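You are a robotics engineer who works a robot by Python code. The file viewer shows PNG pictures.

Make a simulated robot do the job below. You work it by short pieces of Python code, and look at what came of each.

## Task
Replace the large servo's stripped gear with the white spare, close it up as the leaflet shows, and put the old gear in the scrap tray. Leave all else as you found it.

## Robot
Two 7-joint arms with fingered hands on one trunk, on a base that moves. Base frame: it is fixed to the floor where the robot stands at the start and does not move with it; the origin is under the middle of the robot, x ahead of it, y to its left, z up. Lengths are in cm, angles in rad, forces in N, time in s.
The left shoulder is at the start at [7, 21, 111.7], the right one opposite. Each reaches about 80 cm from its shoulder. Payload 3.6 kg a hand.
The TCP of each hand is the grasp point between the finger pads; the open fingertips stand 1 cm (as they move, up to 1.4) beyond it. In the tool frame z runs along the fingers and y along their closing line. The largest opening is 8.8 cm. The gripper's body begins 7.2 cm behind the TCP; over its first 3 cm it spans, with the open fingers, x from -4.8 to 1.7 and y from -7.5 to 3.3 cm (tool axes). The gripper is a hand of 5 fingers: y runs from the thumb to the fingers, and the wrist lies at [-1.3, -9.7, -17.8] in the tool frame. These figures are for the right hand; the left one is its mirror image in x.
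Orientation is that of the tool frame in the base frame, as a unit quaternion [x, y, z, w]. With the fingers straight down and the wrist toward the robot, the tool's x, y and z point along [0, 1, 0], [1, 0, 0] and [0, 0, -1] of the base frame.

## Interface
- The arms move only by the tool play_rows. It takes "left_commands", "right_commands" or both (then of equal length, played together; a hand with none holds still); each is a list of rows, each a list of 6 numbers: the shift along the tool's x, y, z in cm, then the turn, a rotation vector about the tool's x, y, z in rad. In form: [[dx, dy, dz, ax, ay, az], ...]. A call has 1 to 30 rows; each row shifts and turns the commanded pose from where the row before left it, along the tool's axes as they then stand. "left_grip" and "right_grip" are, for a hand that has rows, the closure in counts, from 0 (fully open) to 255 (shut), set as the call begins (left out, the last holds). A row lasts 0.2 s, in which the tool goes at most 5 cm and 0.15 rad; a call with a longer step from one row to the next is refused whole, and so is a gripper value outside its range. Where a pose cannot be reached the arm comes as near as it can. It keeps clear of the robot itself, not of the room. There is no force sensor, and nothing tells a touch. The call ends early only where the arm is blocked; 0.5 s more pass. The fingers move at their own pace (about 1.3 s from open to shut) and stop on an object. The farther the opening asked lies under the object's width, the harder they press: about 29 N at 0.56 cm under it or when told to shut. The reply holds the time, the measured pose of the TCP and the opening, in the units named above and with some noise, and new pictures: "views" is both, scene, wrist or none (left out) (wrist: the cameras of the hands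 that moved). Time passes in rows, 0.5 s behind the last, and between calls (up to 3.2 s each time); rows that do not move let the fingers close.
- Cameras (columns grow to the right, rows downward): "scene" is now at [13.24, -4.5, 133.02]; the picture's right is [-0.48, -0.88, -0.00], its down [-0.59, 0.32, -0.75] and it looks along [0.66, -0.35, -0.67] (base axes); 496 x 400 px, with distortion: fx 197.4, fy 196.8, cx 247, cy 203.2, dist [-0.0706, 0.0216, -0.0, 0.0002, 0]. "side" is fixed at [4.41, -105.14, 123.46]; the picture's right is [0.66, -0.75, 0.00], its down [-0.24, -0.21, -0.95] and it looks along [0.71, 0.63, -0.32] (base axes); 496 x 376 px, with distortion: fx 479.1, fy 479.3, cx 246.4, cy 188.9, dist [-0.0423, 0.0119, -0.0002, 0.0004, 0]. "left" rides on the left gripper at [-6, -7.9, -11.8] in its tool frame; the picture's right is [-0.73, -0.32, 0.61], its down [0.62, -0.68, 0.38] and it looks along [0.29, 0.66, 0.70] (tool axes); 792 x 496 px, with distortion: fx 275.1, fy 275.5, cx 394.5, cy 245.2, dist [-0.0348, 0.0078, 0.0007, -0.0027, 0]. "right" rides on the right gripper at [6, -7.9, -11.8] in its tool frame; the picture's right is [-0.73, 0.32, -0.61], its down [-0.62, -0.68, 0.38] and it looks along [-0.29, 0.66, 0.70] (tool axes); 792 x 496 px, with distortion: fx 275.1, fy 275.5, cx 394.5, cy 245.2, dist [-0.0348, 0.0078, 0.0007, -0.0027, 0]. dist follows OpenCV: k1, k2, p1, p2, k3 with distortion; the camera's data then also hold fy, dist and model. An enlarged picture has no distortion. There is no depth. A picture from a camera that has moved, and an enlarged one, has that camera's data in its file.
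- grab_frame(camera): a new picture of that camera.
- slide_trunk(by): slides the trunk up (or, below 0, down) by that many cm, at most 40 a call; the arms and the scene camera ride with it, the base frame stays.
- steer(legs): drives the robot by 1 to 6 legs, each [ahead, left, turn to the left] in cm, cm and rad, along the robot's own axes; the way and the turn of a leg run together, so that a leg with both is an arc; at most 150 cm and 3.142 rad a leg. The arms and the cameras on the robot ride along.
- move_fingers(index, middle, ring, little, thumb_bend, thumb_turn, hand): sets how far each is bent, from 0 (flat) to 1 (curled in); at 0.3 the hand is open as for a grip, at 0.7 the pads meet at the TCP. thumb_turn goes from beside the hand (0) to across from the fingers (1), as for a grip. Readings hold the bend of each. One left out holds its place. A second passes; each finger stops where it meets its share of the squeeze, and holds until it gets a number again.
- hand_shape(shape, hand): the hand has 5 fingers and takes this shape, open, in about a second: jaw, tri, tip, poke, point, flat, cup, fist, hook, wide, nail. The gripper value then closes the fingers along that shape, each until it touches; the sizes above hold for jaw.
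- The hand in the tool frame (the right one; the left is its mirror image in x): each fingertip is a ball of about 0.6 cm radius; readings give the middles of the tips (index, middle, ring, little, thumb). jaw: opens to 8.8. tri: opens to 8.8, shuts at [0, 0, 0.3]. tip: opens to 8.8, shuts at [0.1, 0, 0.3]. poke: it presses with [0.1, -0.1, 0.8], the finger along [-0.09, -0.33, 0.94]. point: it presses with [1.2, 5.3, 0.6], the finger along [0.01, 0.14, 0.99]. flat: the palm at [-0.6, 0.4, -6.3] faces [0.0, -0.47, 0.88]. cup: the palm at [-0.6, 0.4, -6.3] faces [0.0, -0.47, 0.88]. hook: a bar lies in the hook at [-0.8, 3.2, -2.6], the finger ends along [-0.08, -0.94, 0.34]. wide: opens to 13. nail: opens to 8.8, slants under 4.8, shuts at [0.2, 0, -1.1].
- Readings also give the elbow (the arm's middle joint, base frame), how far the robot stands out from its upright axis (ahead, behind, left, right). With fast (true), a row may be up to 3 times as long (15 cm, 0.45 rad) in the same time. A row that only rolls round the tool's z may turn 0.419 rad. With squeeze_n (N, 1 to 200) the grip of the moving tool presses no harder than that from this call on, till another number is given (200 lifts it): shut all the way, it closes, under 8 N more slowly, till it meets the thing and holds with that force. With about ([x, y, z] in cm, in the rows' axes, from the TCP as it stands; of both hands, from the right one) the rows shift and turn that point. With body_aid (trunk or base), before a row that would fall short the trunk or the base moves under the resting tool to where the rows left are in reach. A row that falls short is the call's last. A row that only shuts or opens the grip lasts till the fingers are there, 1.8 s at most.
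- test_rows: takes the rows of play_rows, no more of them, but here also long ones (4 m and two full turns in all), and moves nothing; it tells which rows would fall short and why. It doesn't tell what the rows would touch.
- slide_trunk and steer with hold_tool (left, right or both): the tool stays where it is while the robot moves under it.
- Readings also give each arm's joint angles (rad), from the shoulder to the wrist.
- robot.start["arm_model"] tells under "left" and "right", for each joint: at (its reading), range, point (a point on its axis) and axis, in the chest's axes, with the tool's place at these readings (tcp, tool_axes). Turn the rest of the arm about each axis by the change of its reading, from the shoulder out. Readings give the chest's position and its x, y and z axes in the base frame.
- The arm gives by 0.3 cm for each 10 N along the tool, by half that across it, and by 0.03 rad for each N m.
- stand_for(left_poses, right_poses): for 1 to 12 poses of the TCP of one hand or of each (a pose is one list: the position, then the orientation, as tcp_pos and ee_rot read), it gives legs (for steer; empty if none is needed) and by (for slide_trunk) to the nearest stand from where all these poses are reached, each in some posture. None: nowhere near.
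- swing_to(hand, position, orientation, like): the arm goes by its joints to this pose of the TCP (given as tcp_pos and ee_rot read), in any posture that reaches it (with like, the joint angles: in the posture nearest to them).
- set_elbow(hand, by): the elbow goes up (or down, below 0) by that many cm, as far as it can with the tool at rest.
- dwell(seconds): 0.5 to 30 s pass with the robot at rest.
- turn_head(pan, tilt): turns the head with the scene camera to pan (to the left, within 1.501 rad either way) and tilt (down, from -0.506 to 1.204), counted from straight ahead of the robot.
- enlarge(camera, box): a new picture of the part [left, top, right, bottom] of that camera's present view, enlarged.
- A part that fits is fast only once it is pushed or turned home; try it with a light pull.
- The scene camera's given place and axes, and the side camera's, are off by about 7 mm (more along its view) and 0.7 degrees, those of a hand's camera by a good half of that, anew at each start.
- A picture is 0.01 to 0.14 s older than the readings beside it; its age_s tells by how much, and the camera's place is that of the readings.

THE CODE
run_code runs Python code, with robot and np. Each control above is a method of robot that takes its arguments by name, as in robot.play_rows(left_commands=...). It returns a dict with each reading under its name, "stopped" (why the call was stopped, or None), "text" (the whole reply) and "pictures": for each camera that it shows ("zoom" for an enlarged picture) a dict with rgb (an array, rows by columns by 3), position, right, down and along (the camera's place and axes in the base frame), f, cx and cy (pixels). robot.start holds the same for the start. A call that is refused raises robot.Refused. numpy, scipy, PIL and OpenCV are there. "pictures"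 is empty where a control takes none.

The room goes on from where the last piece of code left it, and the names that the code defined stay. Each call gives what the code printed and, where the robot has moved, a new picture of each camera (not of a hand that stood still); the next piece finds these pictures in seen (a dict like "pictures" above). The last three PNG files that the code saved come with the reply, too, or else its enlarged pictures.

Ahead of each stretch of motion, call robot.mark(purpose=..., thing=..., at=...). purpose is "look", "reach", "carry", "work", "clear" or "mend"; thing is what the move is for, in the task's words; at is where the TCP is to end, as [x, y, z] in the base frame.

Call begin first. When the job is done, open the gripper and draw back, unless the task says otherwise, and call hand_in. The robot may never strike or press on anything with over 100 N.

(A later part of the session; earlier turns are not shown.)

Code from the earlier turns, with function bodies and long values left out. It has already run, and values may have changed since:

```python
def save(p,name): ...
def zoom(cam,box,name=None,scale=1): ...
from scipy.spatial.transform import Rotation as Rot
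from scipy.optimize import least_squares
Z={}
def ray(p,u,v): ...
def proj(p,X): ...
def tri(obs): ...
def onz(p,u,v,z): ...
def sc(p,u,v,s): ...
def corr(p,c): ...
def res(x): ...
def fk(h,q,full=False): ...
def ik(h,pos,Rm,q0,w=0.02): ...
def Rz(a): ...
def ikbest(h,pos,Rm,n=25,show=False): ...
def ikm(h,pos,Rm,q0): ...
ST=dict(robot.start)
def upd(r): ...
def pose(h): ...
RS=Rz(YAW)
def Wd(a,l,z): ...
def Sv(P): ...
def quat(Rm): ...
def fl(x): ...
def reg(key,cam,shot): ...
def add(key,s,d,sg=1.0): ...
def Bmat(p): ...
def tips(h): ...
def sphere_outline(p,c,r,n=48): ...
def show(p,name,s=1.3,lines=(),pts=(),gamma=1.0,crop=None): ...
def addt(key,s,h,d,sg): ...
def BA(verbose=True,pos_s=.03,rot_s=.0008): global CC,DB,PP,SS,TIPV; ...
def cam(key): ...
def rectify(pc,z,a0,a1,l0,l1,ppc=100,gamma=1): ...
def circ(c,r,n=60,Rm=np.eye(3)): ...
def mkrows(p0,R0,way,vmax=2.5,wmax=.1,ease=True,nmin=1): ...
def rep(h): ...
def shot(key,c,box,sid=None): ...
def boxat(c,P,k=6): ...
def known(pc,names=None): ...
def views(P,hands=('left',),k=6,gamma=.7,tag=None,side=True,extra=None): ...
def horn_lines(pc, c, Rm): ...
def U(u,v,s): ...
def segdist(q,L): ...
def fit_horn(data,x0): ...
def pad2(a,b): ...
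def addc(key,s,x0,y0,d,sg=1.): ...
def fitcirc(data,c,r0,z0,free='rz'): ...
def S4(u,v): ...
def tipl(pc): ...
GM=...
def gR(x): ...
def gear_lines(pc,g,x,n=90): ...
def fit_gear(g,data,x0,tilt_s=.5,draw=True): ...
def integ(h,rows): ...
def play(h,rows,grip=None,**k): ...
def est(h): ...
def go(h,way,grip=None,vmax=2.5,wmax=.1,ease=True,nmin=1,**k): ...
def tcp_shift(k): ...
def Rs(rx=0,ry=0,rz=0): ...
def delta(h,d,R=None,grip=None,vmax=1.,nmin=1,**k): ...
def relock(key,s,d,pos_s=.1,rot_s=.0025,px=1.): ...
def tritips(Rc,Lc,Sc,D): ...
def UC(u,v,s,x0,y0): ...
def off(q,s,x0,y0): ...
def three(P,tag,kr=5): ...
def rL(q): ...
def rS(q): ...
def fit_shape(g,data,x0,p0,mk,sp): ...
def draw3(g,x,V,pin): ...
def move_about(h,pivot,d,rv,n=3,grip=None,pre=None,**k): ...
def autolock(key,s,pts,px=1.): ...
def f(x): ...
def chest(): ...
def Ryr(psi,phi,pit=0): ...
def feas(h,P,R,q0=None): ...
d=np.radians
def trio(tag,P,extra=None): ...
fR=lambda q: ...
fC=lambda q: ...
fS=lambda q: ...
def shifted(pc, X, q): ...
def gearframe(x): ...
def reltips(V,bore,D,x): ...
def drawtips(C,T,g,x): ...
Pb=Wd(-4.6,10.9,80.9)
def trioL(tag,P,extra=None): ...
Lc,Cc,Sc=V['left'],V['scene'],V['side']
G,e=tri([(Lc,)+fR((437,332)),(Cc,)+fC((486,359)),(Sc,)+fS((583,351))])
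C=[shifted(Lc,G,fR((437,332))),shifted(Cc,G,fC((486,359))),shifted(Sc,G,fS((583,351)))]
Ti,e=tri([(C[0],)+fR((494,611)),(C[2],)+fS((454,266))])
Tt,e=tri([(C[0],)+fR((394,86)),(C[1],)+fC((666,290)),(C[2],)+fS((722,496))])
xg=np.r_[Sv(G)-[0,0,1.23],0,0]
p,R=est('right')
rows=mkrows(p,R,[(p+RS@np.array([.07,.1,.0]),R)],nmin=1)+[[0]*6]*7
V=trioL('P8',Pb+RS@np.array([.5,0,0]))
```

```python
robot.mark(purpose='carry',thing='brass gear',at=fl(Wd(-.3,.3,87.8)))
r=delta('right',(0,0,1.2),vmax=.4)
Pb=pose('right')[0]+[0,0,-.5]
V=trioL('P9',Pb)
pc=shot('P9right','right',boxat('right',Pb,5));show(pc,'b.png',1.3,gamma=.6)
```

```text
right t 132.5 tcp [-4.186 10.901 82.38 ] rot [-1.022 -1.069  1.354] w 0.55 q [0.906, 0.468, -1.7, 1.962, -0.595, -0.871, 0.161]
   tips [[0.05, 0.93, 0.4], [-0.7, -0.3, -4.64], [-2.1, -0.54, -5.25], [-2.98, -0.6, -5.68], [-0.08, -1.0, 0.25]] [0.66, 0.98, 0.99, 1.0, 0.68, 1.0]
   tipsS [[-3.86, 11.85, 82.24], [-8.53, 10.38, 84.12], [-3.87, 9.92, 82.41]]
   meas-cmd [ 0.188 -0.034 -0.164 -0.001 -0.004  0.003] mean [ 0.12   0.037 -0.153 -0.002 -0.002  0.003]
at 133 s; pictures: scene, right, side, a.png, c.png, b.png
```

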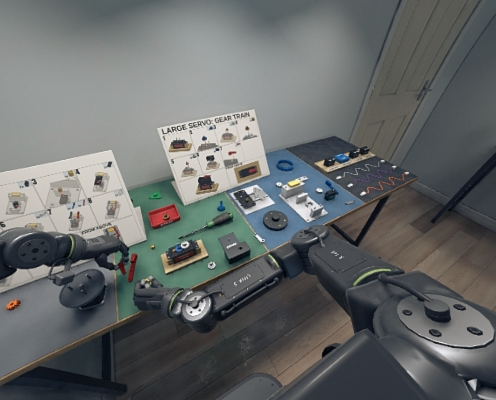

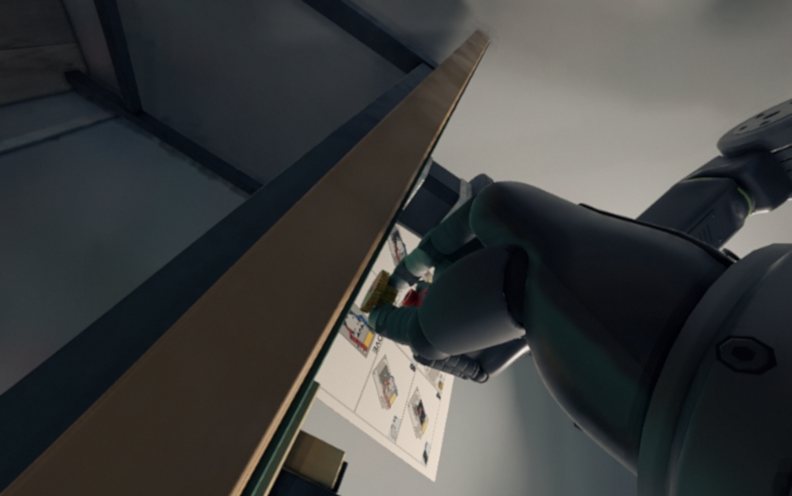

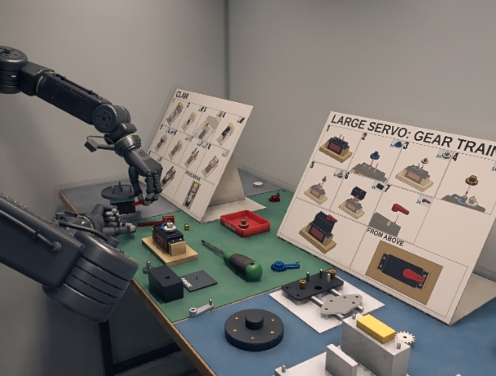

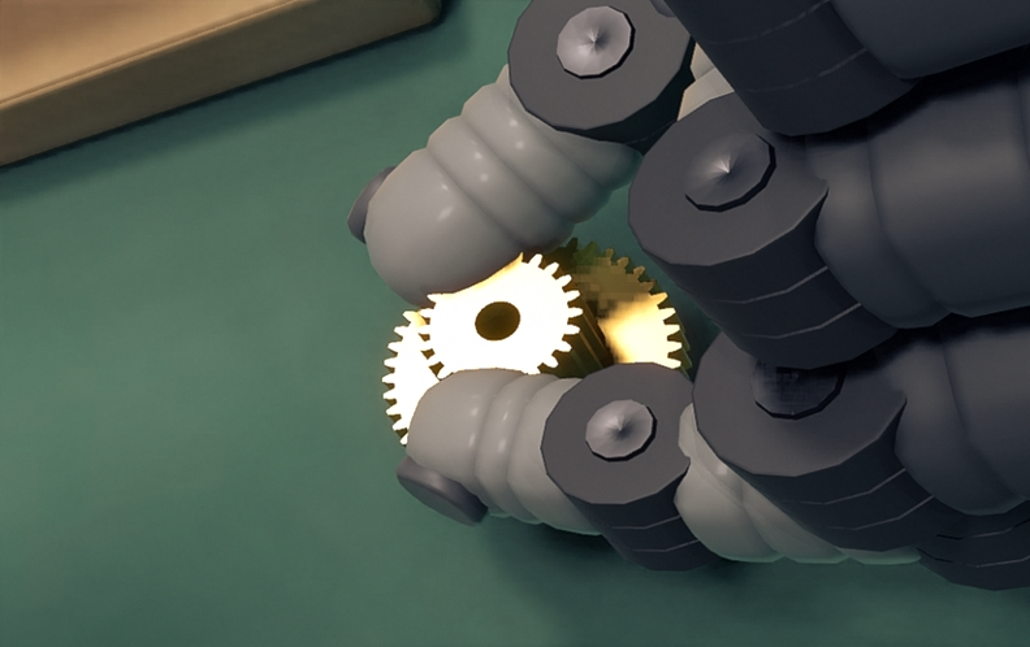

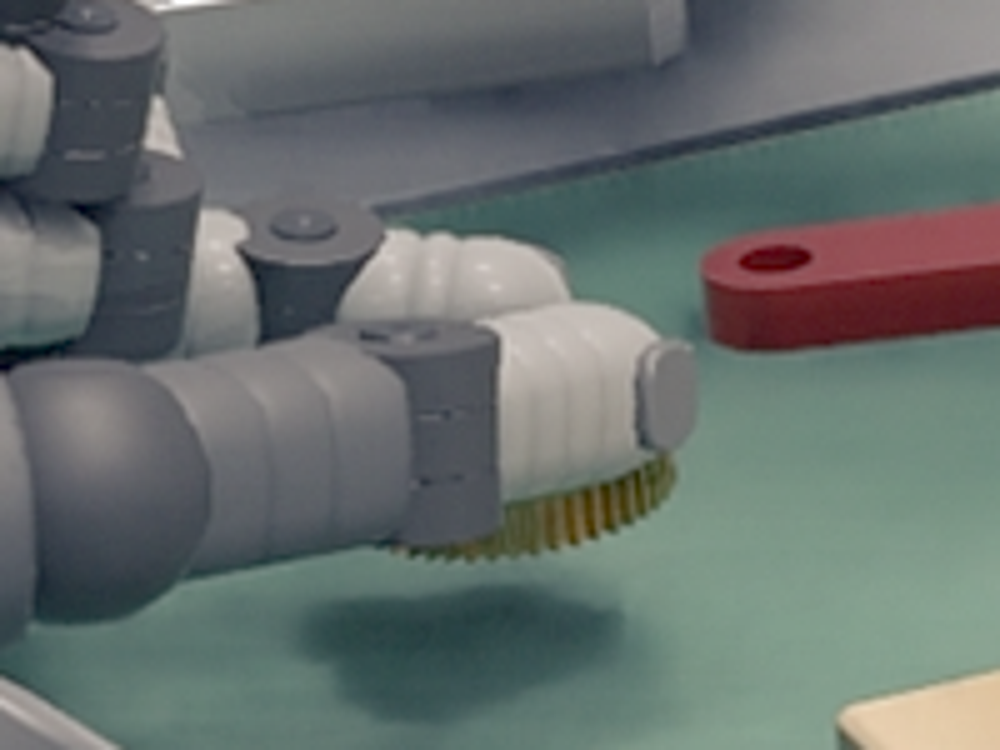

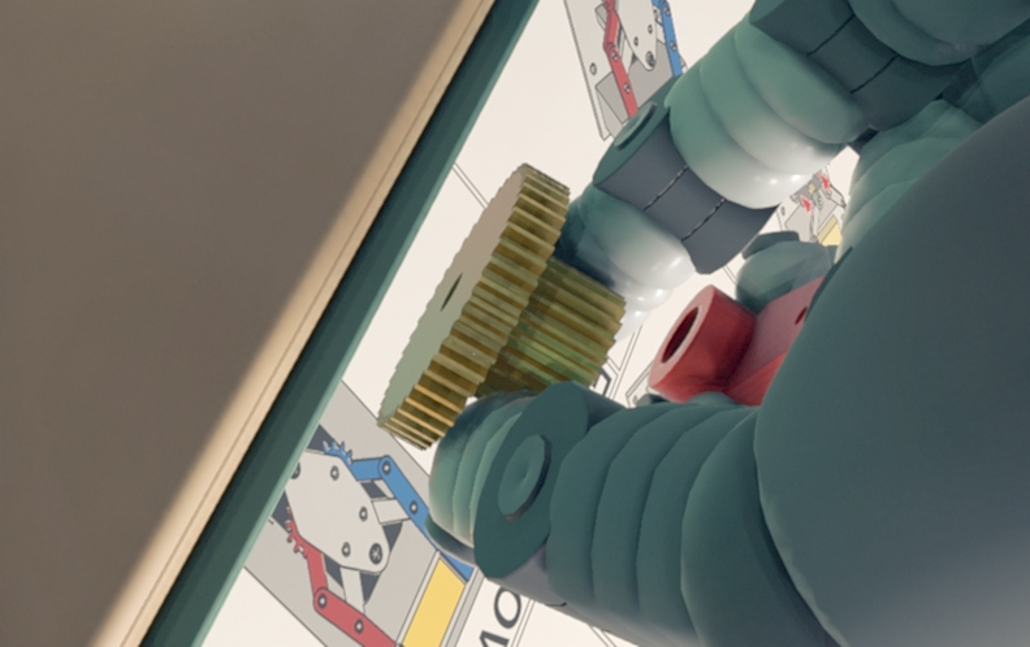

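```python
def fitg(g,data,x0,tilt_s=.5):
    """data: (pc, conv, dict of outline pts (+ 'c' top centre, 'b' bottom centre), landmarks dict, pos_sigma, px_sigma)"""
    n=len(data)
    def cams(z): 
        o=[]
        for i,dd in enumerate(data):
            p=dict(dd[0]);p['position']=np.array(p['position'])+z[5+3*i:8+3*i];o.append(p)
        return o
    def f(z):
        x=z[:5];out=[]
        for i,(pc,(_,cv,dd,lm,ps,sg)) in enumerate(zip(cams(z),data)):
            L=gear_lines(pc,g,x,150)
            for k,q in dd.items():
                if k=='c': out+=list(2*(proj(pc,Wd(*x[:3])+gR(x)@[0,0,GM[g]['top'][1]])-cv(q))/sg)
                elif k=='b': out+=list(2*(proj(pc,Wd(*x[:3]))-cv(q))/sg)
                else: out+=[segdist(np.array(cv(p)),L[k])/sg for p in q]
            for k,q in lm.items(): out+=list(2*(proj(pc,PP[k])-cv(q))/sg)
            out+=list(z[5+3*i:8+3*i]/ps)
        return np.r_[out,x[3:5]/tilt_s]
    s=least_squares(f,np.r_[x0,np.zeros(3*n)],loss='soft_l1');x=s.x[:5];sd=np.sqrt(np.diag(np.linalg.inv(s.jac.T@s.jac)))[:5]
    print(g,'bottom',x[:3],'tilt',x[3:],'rms',round(np.sqrt(np.mean(s.fun**2)),2),'sd',sd,'\n cam shifts',(s.x[5:].reshape(-1,3)@RS).round(2).tolist())
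    return x,cams(s.x)
Rc=cam('P9right')
x6,C=fitg('brass',[(Rc,fR,{'b':(452,292),'wb':[(524,163),(490,205),(445,275),(400,360),(378,418),(384,425),(410,395),(450,330),(495,250),(522,190)],'wt':[(569,190),(560,235),(525,305),(480,385),(440,440),(425,448)],'top':[(625,300),(615,335),(595,380)]},{},.2,2),
 (V['left'],fR,{'c':(497,320),'top':[(581,315),(575,280),(545,257),(570,350),(420,340),(421,310)],'wt':[(384,385),(392,345),(410,315),(400,440),(680,345),(665,297),(625,260),(575,240)]},{},.03,2),
 (V['side'],fS,{'wb':[(400,555),(470,562),(550,551),(630,527),(675,485)]},{},.03,.8)],np.array([-4.1,10.9,81.1,0,0]))
show(C[0],'a.png',1.3,gamma=.6,lines=gear_lines(C[0],'brass',x6).values());show(C[1],'b.png',1.3,lines=gear_lines(C[1],'brass',x6).values())
```

```text
brass bottom [-4.188 11.044 81.038] tilt [-0.    -0.032] rms 0.67 sd [0.027 0.035 0.034 0.008 0.007] 
 cam shifts [[-0.17, 0.09, -0.32], [0.0, 0.0, 0.02], [-0.0, -0.0, -0.01]]
at 133 s; pictures: a.png, b.png
```

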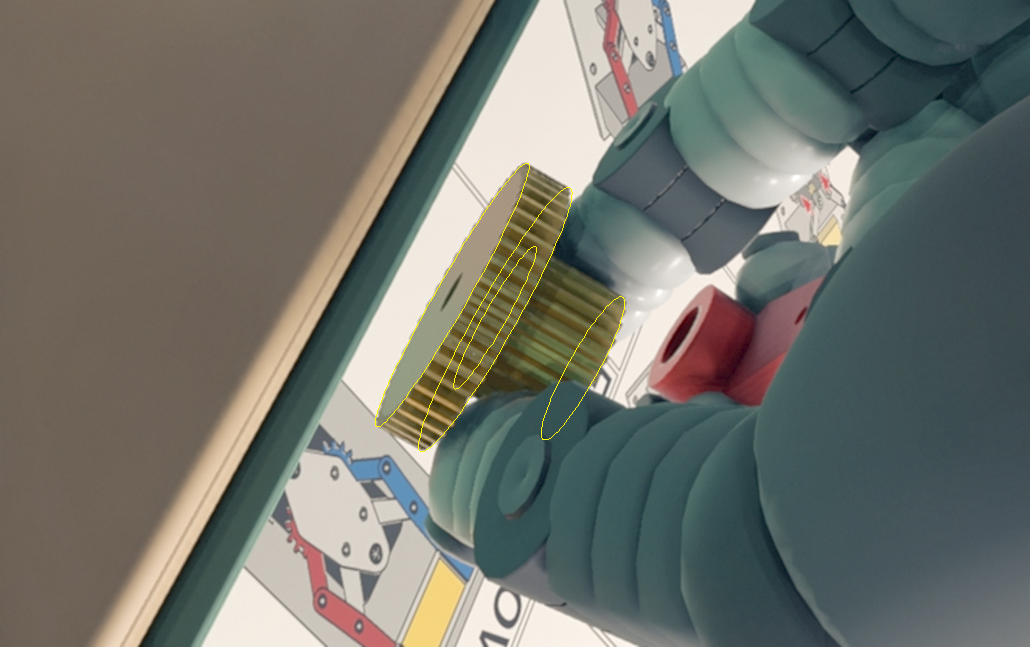

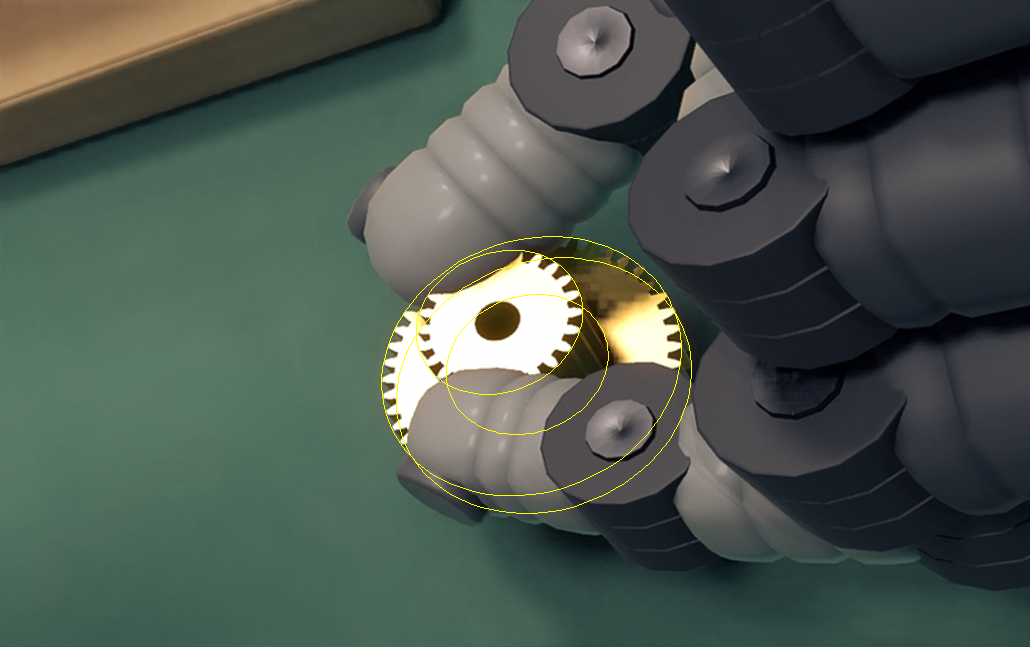

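```python
def carry_rows(h,xg,way,rv=(0,0,0),vmax=1.6,wmax=.1):
    """move the held part's reference point xg (servo frame) through way; rv: total turn (servo axes), spread over the way"""
    p,R=est(h);G=Wd(*xg[:3]);W=[]
    L=np.cumsum(np.linalg.norm(np.diff(np.vstack([xg[:3],way]),axis=0),axis=1));L=np.minimum(1,L/L[max(0,len(L)-2)])
    for w,f_ in zip(way,L):
        Q=RS@Rot.from_rotvec(np.array(rv)*f_).as_matrix()@RS.T
        W.append((Wd(*w)+Q@(p-G),Q@R))
    return mkrows(p,R,W,vmax,wmax)
rows=carry_rows('right',x6,[(-3.7,9.3,85.3),(-2.0,5,88.1),(-.2,.7,88.2),(-.046,.28,87.8)],rv=(0,.032,0),vmax=1.5)
t=robot.test_rows(right_commands=rows);print(len(rows),t['text'][:200])
if t['text'].startswith('every row'):
    r=play('right',rows)
    V=three(PP['pin1']+[0,0,.6],'Q0')
```

```text
14 every row is in reach
right fingertips at the last pose, as now bent (base frame): [[61.2, -31.2, 88.9], [56.5, -31.4, 91.0], [56.2, -31.5, 92.5], [56.0, -31.6, 93.5], [60.8, -33.1, 89.0]]
right t 135.9 tcp [-0.121  0.102 89.2  ] rot [-0.996 -1.044  1.361] w 0.02 q [1.084, 0.838, -1.625, 2.155, -0.37, -0.651, 0.145]
   tips [[0.16, 0.44, 0.44], [-0.73, -0.28, -4.01], [-2.08, -0.56, -4.66], [-3.12, -0.75, -5.2], [0.0, -0.61, 0.32]] [0.69, 0.93, 0.95, 0.96, 0.7, 1.0]
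   tipsS [[0.24, 0.56, 88.93], [-3.79, -0.35, 90.94], [0.22, -0.49, 89.12]]
   meas-cmd [ 0.084 -0.043 -0.077  0.002 -0.004 -0.001] mean [ 0.125  0.026 -0.142 -0.002 -0.002  0.002]
at 137 s; pictures: scene, right, side, a.png, b.png, c.png
```

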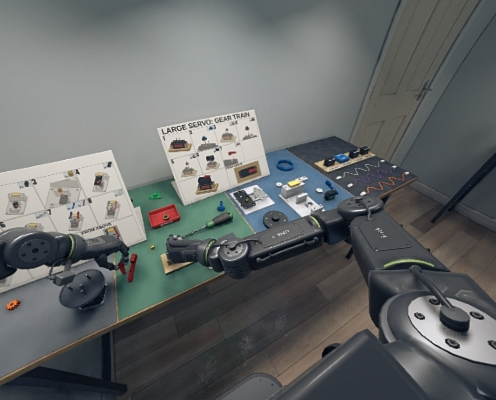

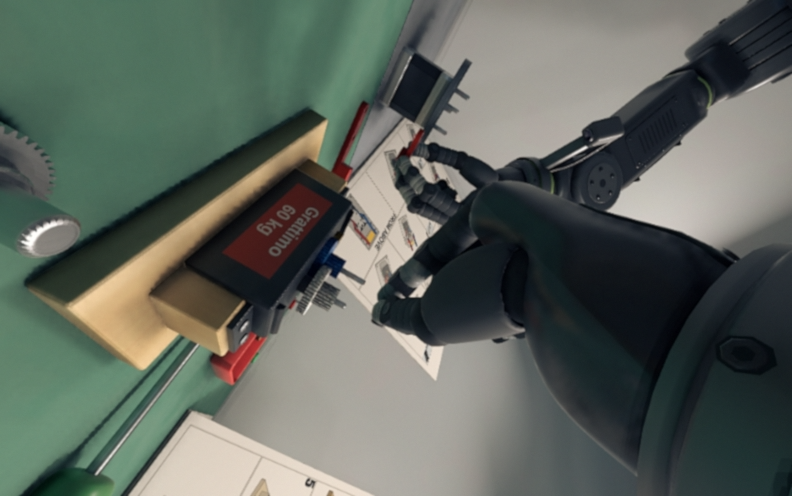

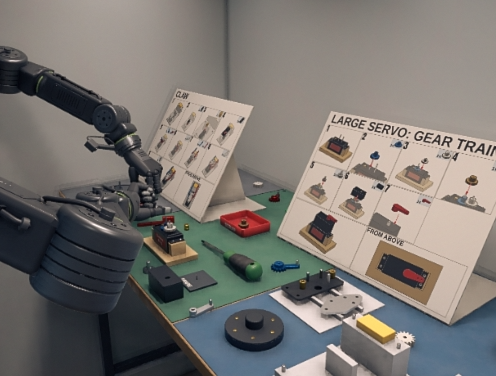

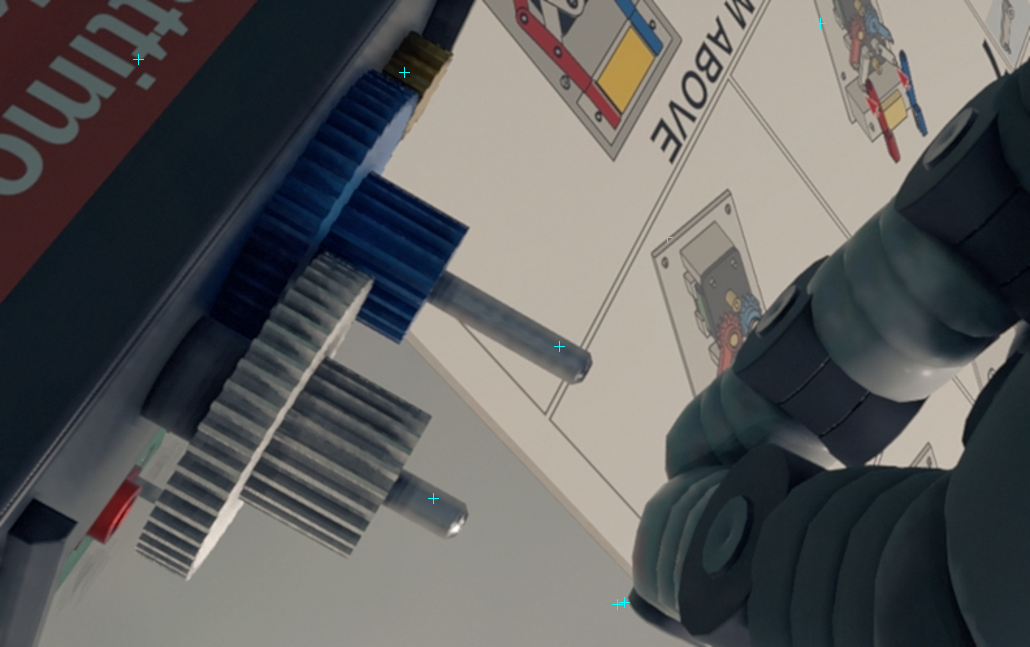

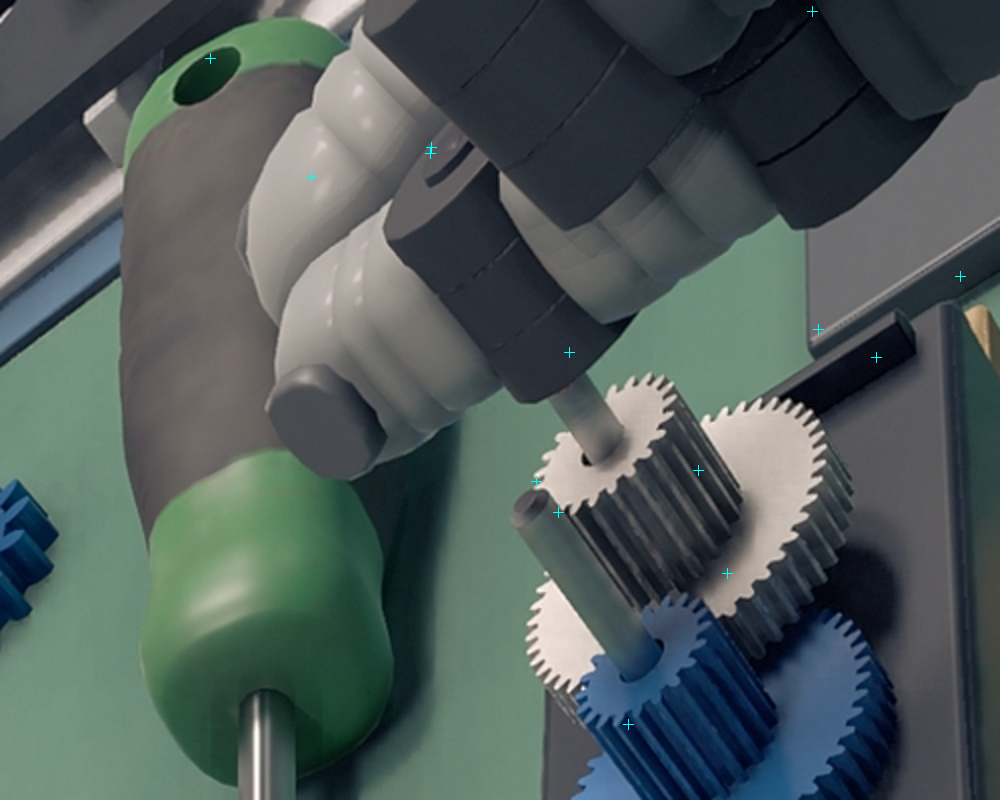

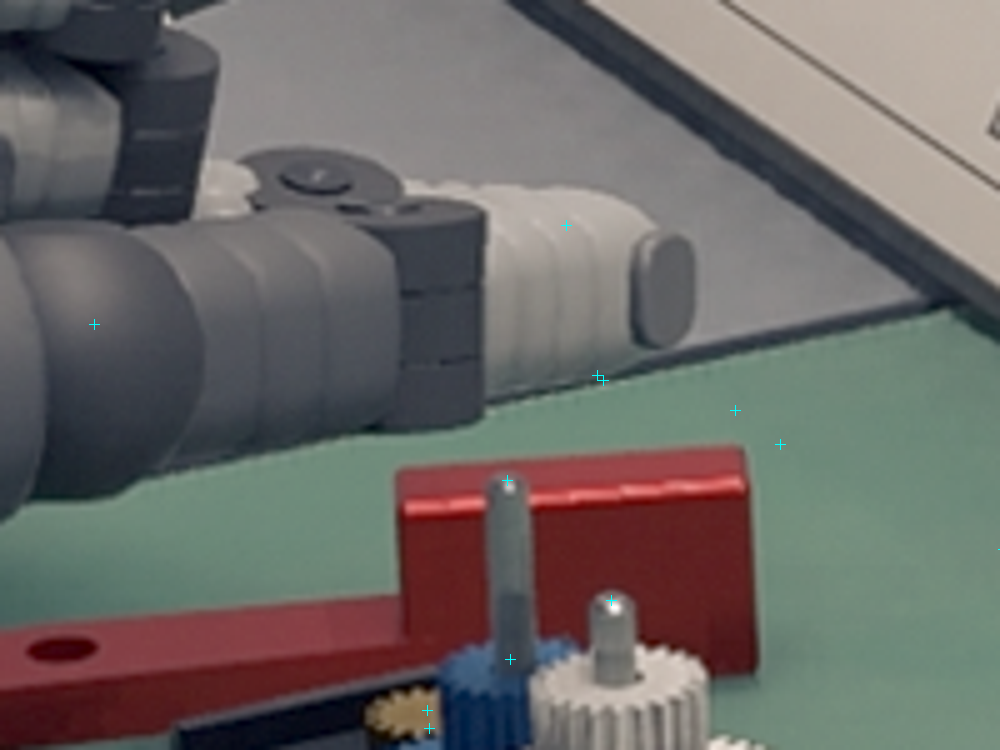

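```python
pc=shot('G0l','left',[0,0,792,496]);show(pc,'a.png',1.3,gamma=.7)
pc=shot('G0c','scene',boxat('scene',Wd(-3,8,80),2.4));show(pc,'b.png',2,gamma=.7)
pc=shot('G0s','side',boxat('side',Wd(-3,8,80),2.4));show(pc,'c.png',2,gamma=.7)
```

```text
at 137 s; pictures: a.png, b.png, c.png
```

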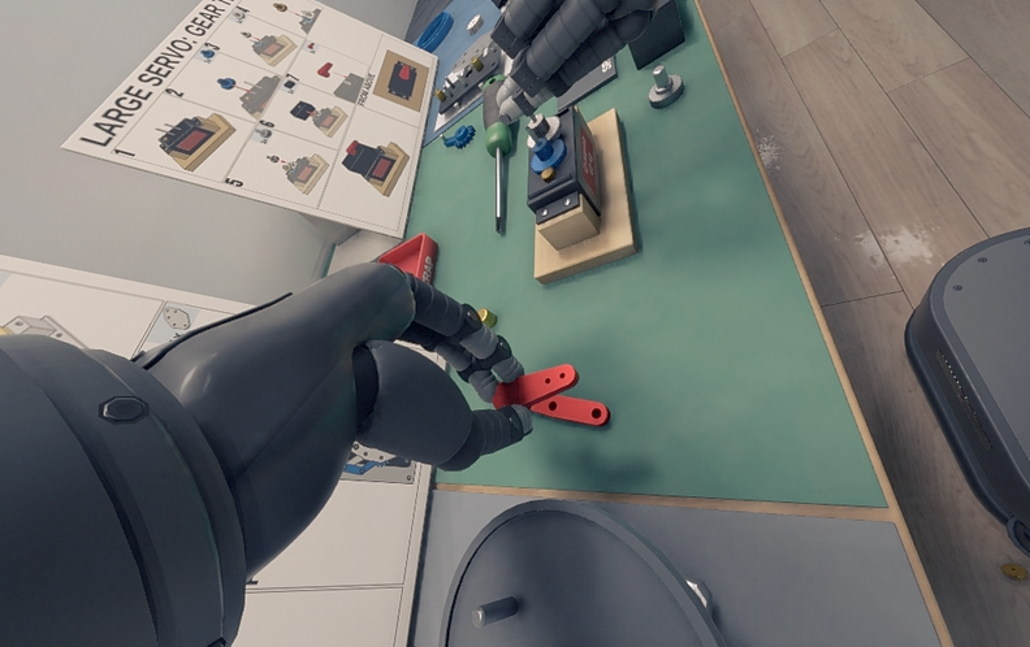

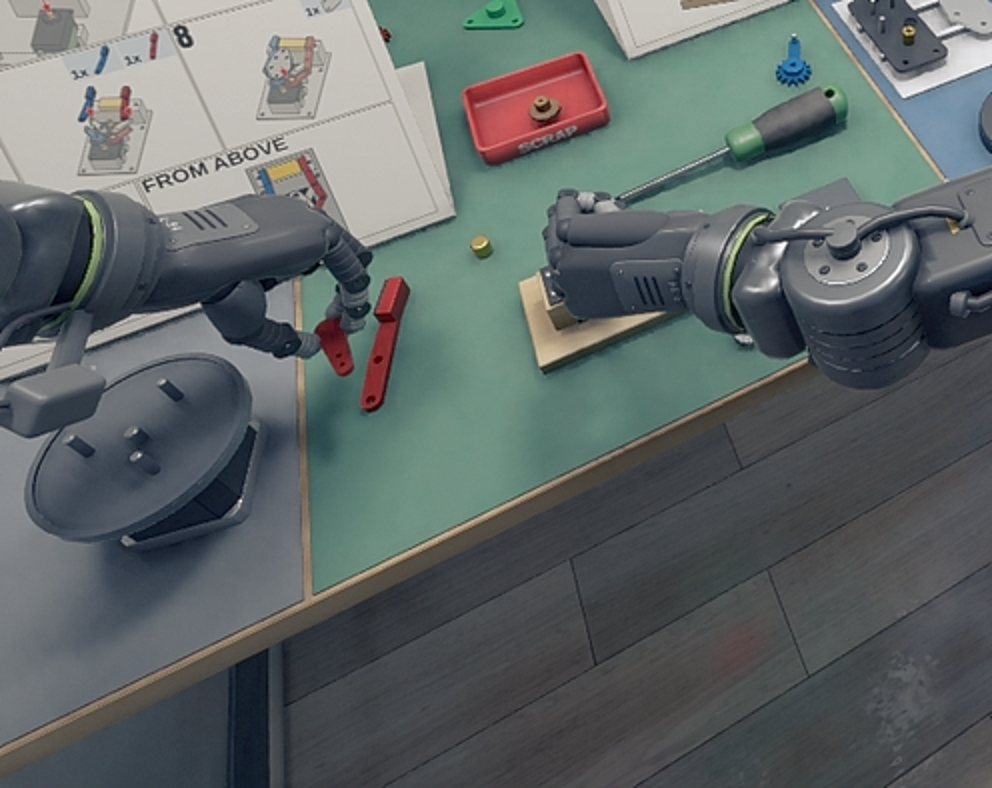

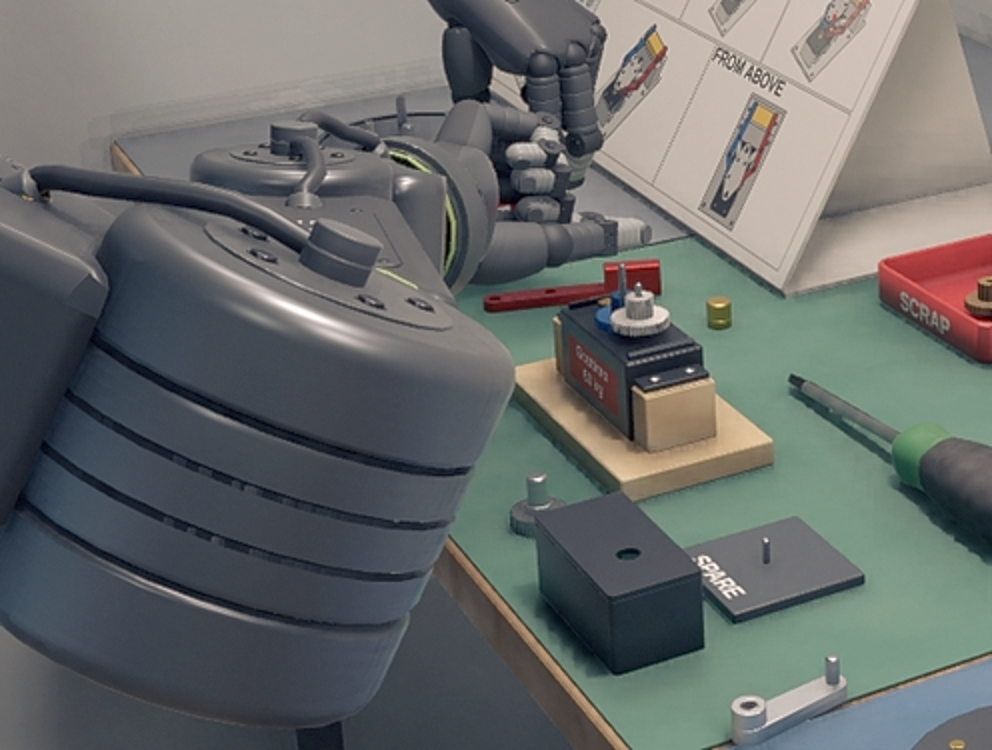

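```python
pc=shot('G1l','left',[660,390,792,473]);show(pc,'a.png',1.3,gamma=.6)
pc2=shot('G1l2','left',[528,160,792,496]);show(pc2,'b.png',1.6,gamma=.6)
L0=cam('G0l')
X=onz(L0,*U(1014,572,1.3),.6);print('base',X,'servo',Sv(X))
rx,ry,rh=ST['robot x, y, heading'];print('robot frame',Rz(-rh)@(X-[rx,ry,0]))
print(ST['stands out'],ST['trunk travel left (down, up)'])
print(robot.start['text'][:3000])
```

```text
base [37.18   1.653  0.6  ] servo [-31.675  26.45    0.6  ]
robot frame [20.217 22.483  0.6  ]
[59.1, 26.7, 48.0, 48.2] [-65.4, 28.6]
time: 0.0
left_tcp_pos: [56.23, -8.56, 107.99]
left_ee_rot: [0.707, 0.707, 0.0, -0.001]
left_grip_width: 8.78
left_shape: jaw
left_bend: [0.3, 0.3, 0.3, 0.3, 0.3, 0.97]
left_fingertips: [[-0.54, 4.9, 0.21], [0.86, 4.97, 0.31], [2.34, 4.93, 0.05], [3.6, 4.82, -1.62], [0.0, -5.0, 0.05]]
left_joint angles: [1.991, 0.063, -1.672, 1.354, 1.372, -1.412, 1.319]
left_elbow: [35.31, 19.97, 124.03]
right_tcp_pos: [40.53, -42.64, 95.0]
right_ee_rot: [0.708, 0.706, 0.0, -0.001]
right_grip_width: 8.77
right_shape: jaw
right_bend: [0.3, 0.3, 0.3, 0.3, 0.3, 0.97]
right_fingertips: [[0.41, 4.86, 0.13], [-0.86, 5.0, 0.3], [-2.34, 4.93, 0.05], [-3.66, 4.74, -1.62], [-0.03, -5.08, 0.08]]
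right_joint angles: [-0.113, 2.519, -0.607, 2.183, 1.194, 0.049, 1.108]
right_elbow: [12.19, -40.32, 135.19]
trunk travel left (down, up): [-65.3, 28.7]
robot x, y, heading: [-0.24, 0.16, 0.001]
stands out: [62.6, 26.7, 27.0, 49.4]
chest position: [0.2, -0.19, 111.8]
chest axes: [[1.0, 0.0, -0.0025], [0.0, 1.0, 0.0015], [0.0025, -0.0015, 1.0]]
head pan, tilt: [-0.496, 0.726]
at 137 s; pictures: a.png, b.png
```

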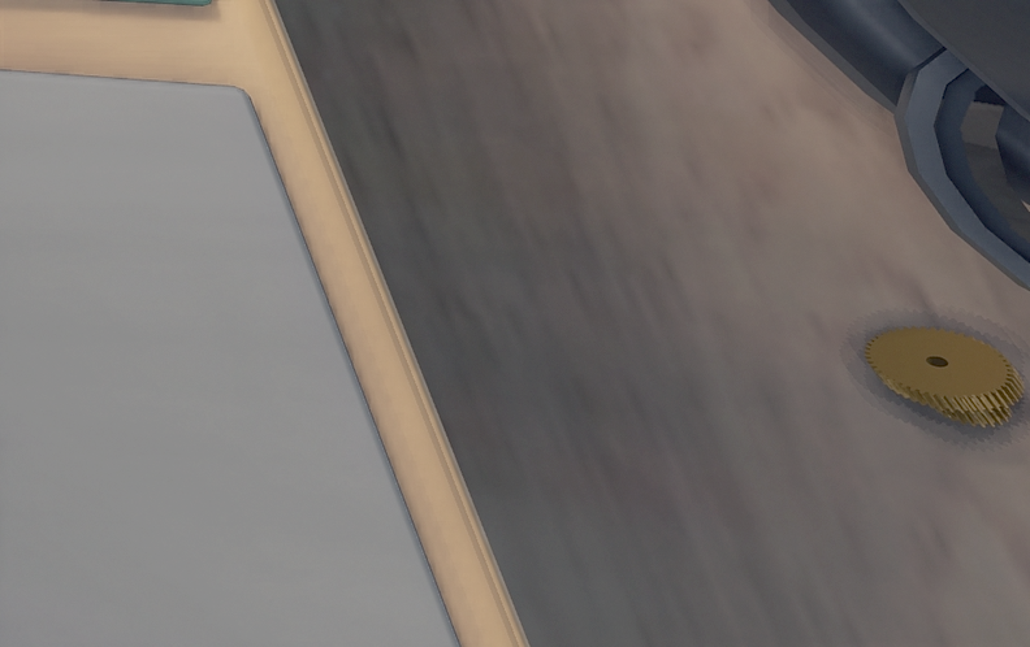

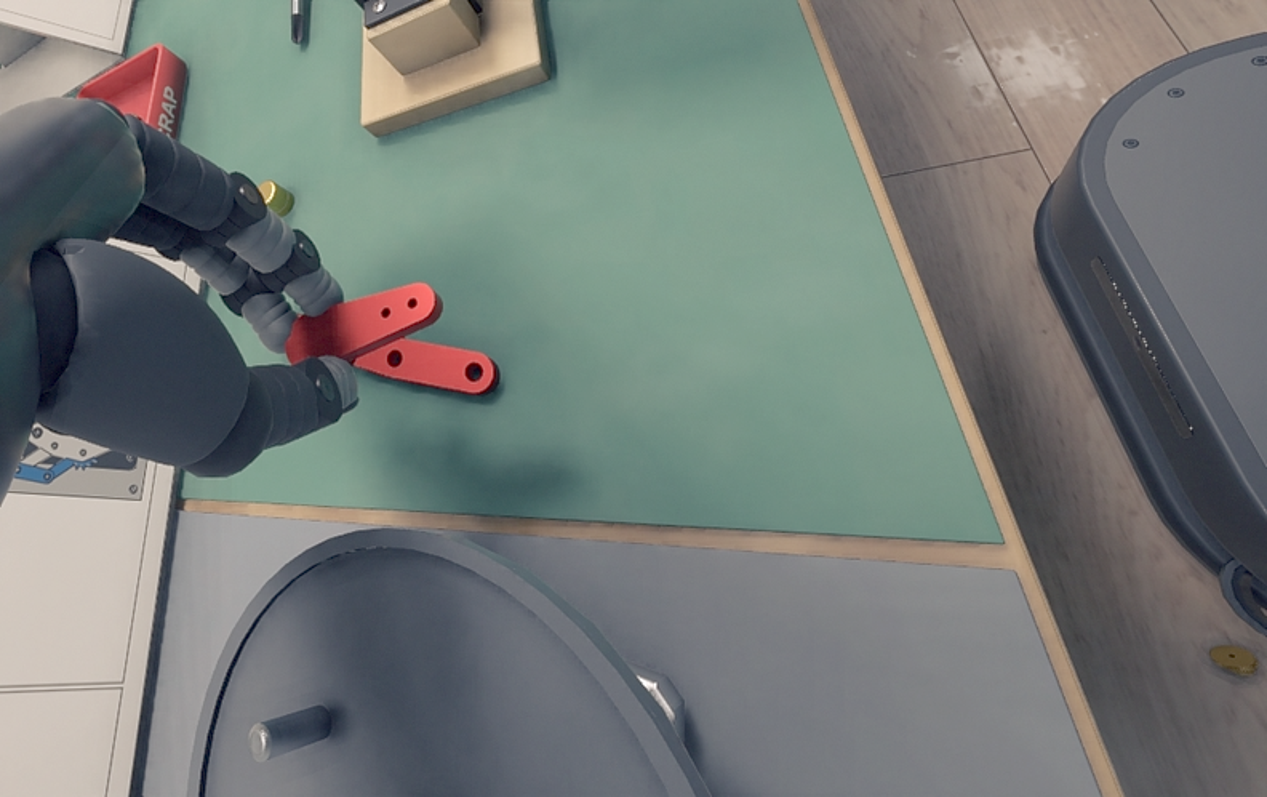

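```python
pc=cam('G1l');show(pc,'a.png',5,gamma=.6,crop=(640,220,792,350))
print(pc['f'],pc['cx'],pc['cy'],pc['along'],Sv(pc['position']))
rob=lambda X: Rz(-rh)@(X-np.array([rx,ry,0]))
p2=cam('G1l2')
for n,q,z in [('front bumper',(1035,245),3),('front bumper',(1100,420),3),('bumper',(1165,530),3),('bumper',(1222,578),3),('wheel',(1222,598),3),('wheel',(1262,635),3),('bumper r',(1052,185),3)]:
    print(n,[rob(onz(p2,*U(*q,1.6),zz)).round(1).tolist() for zz in (2,6)])
```

```text
1538.2 -1546.6 -834.1 [ 0.427 -0.571 -0.701] [-7.997 19.86  98.077]
front bumper [[20.4, -14.5, 2.0], [21.4, -13.2, 6.0]]
front bumper [[21.7, 3.5, 2.0], [22.6, 4.0, 6.0]]
bumper [[20.9, 12.9, 2.0], [21.9, 13.0, 6.0]]
bumper [[19.0, 16.4, 2.0], [20.1, 16.4, 6.0]]
wheel [[19.6, 17.9, 2.0], [20.6, 17.9, 6.0]]
wheel [[18.4, 20.4, 2.0], [19.5, 20.2, 6.0]]
bumper r [[17.1, -20.9, 2.0], [18.3, -19.4, 6.0]]
at 137 s; pictures: a.png
```

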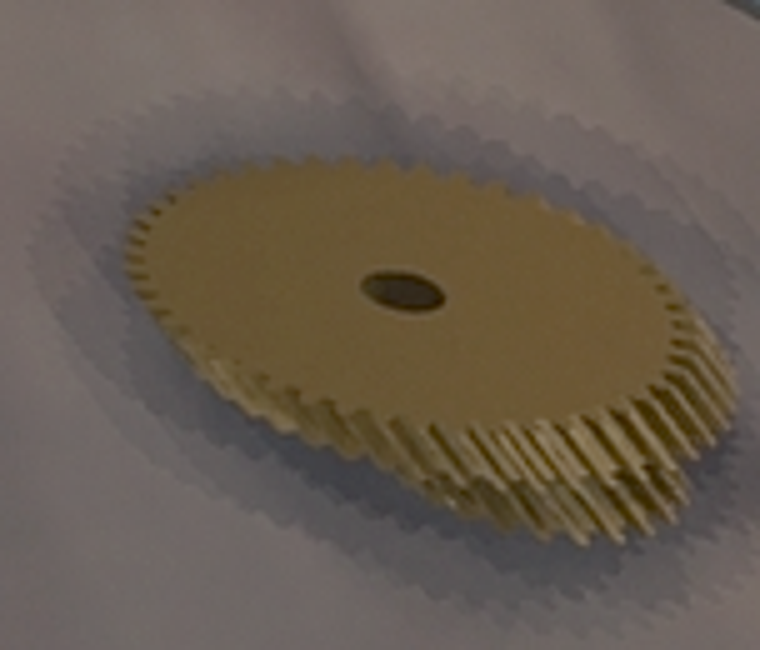

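```python
cv=lambda q:UC(*q,5,640,220)
D={'b':(404,291),'wb':[(125,260),(150,205),(220,170),(310,156),(420,163),(540,198),(640,255),(695,320),(680,370),(620,408),(520,425),(420,420),(330,405),(200,350),(145,300)],'wt':[(738,390),(720,440),(660,470),(580,482),(290,430)],'top':[(690,495),(672,523),(620,542),(580,545),(500,527),(440,503)]}
for az in (30,90,150,210):
    az_,el=d(az),d(-35);ax=np.array([np.cos(az_)*np.cos(el),np.sin(az_)*np.cos(el),np.sin(el)]);rv=np.cross([0,0,1],ax);rv=rv/np.linalg.norm(rv)*np.arccos(ax[2])
    def f(z):
        x=np.r_[z[:2],1.227,z[2:]];L=gear_lines(pc,'brass',x,150);o=list(2*(proj(pc,Wd(*x[:3]))-cv(D['b'])))
        for k in('wb','wt','top'): o+=[segdist(np.array(cv(p)),L[k]) for p in D[k]]
        return np.array(o)
    s=least_squares(f,np.r_[-31.5,26.4,rv[:2]],loss='soft_l1');xf=np.r_[s.x[:2],1.227,s.x[2:]];ax=RS.T@gR(xf)[:,2]
    print(az,xf,'rms',np.sqrt(np.mean(s.fun**2)).round(2),'az',np.degrees(np.arctan2(ax[1],ax[0])).round(0),'el',np.degrees(np.arcsin(ax[2])).round(0))
    if az==30 or np.mean(s.fun**2)<best[0]: best=(np.mean(s.fun**2),xf)
xf=best[1];show(pc,'a.png',5,gamma=.6,crop=(640,220,792,350),lines=gear_lines(pc,'brass',xf).values())
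print(Wd(*xf[:3]),rob(Wd(*xf[:3])))
```

```text
30 [-31.503  26.136   1.227  -1.981  -0.704] rms 0.66 az 110.0 el -30.0
90 [-31.503  26.136   1.227  -1.98   -0.708] rms 0.66 az 110.0 el -30.0
150 [-31.503  26.136   1.227  -1.981  -0.704] rms 0.66 az 110.0 el -30.0
210 [-31.503  26.136   1.227  -1.98   -0.708] rms 0.66 az 110.0 el -30.0
[37.263  1.306  1.227] [20.388 22.169  1.227]
at 137 s; pictures: a.png
```

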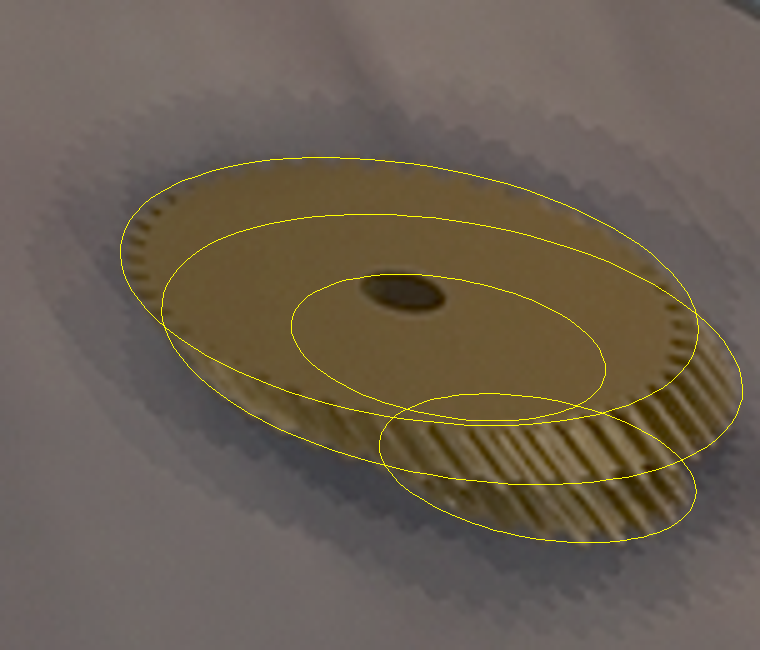

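```python
from PIL import Image as I_
def strip(keys,name,crop=None,w=520):
    ims=[]
    for k in keys:
        a=(255*(np.asarray(Z[k]['rgb'])/255.)**.7).astype(np.uint8);im=I_.fromarray(a)
        if crop: im=im.crop(crop)
        ims.append(im.resize((w,int(w*im.height/im.width)),I_.BICUBIC))
    n=2;H=ims[0].height;o=I_.new('RGB',(w*n,H*((len(ims)+n-1)//n)))
    for i,im in enumerate(ims): o.paste(im,((i%n)*w,(i//n)*H))
    o.save(name)
strip(['b0side','b1side','b2side','b3side'],'a.png',(150,110,350,260))
strip(['b0left','b1left','b2left','b3left'],'b.png',(150,50,650,450))
strip(['b0right','b1right','b2right','b3right'],'c.png')
# creep of the rim pinch: direction of the bore in the hand camera
for k,q in (('P3right',(490,309)),('P4right',(482,304)),('P5right',(471,304))):
    p=Z[k];u,v=fR(q);print(k,np.round(np.array([(u-p['cx'])/p['f'],(v-p['cy'])/p['f']])*15.4,3))
```

```text
P3right [-0.454  2.956]
P4right [-0.467  2.969]
P5right [-0.559  2.942]
at 137 s; pictures: a.png, b.png, c.png
```

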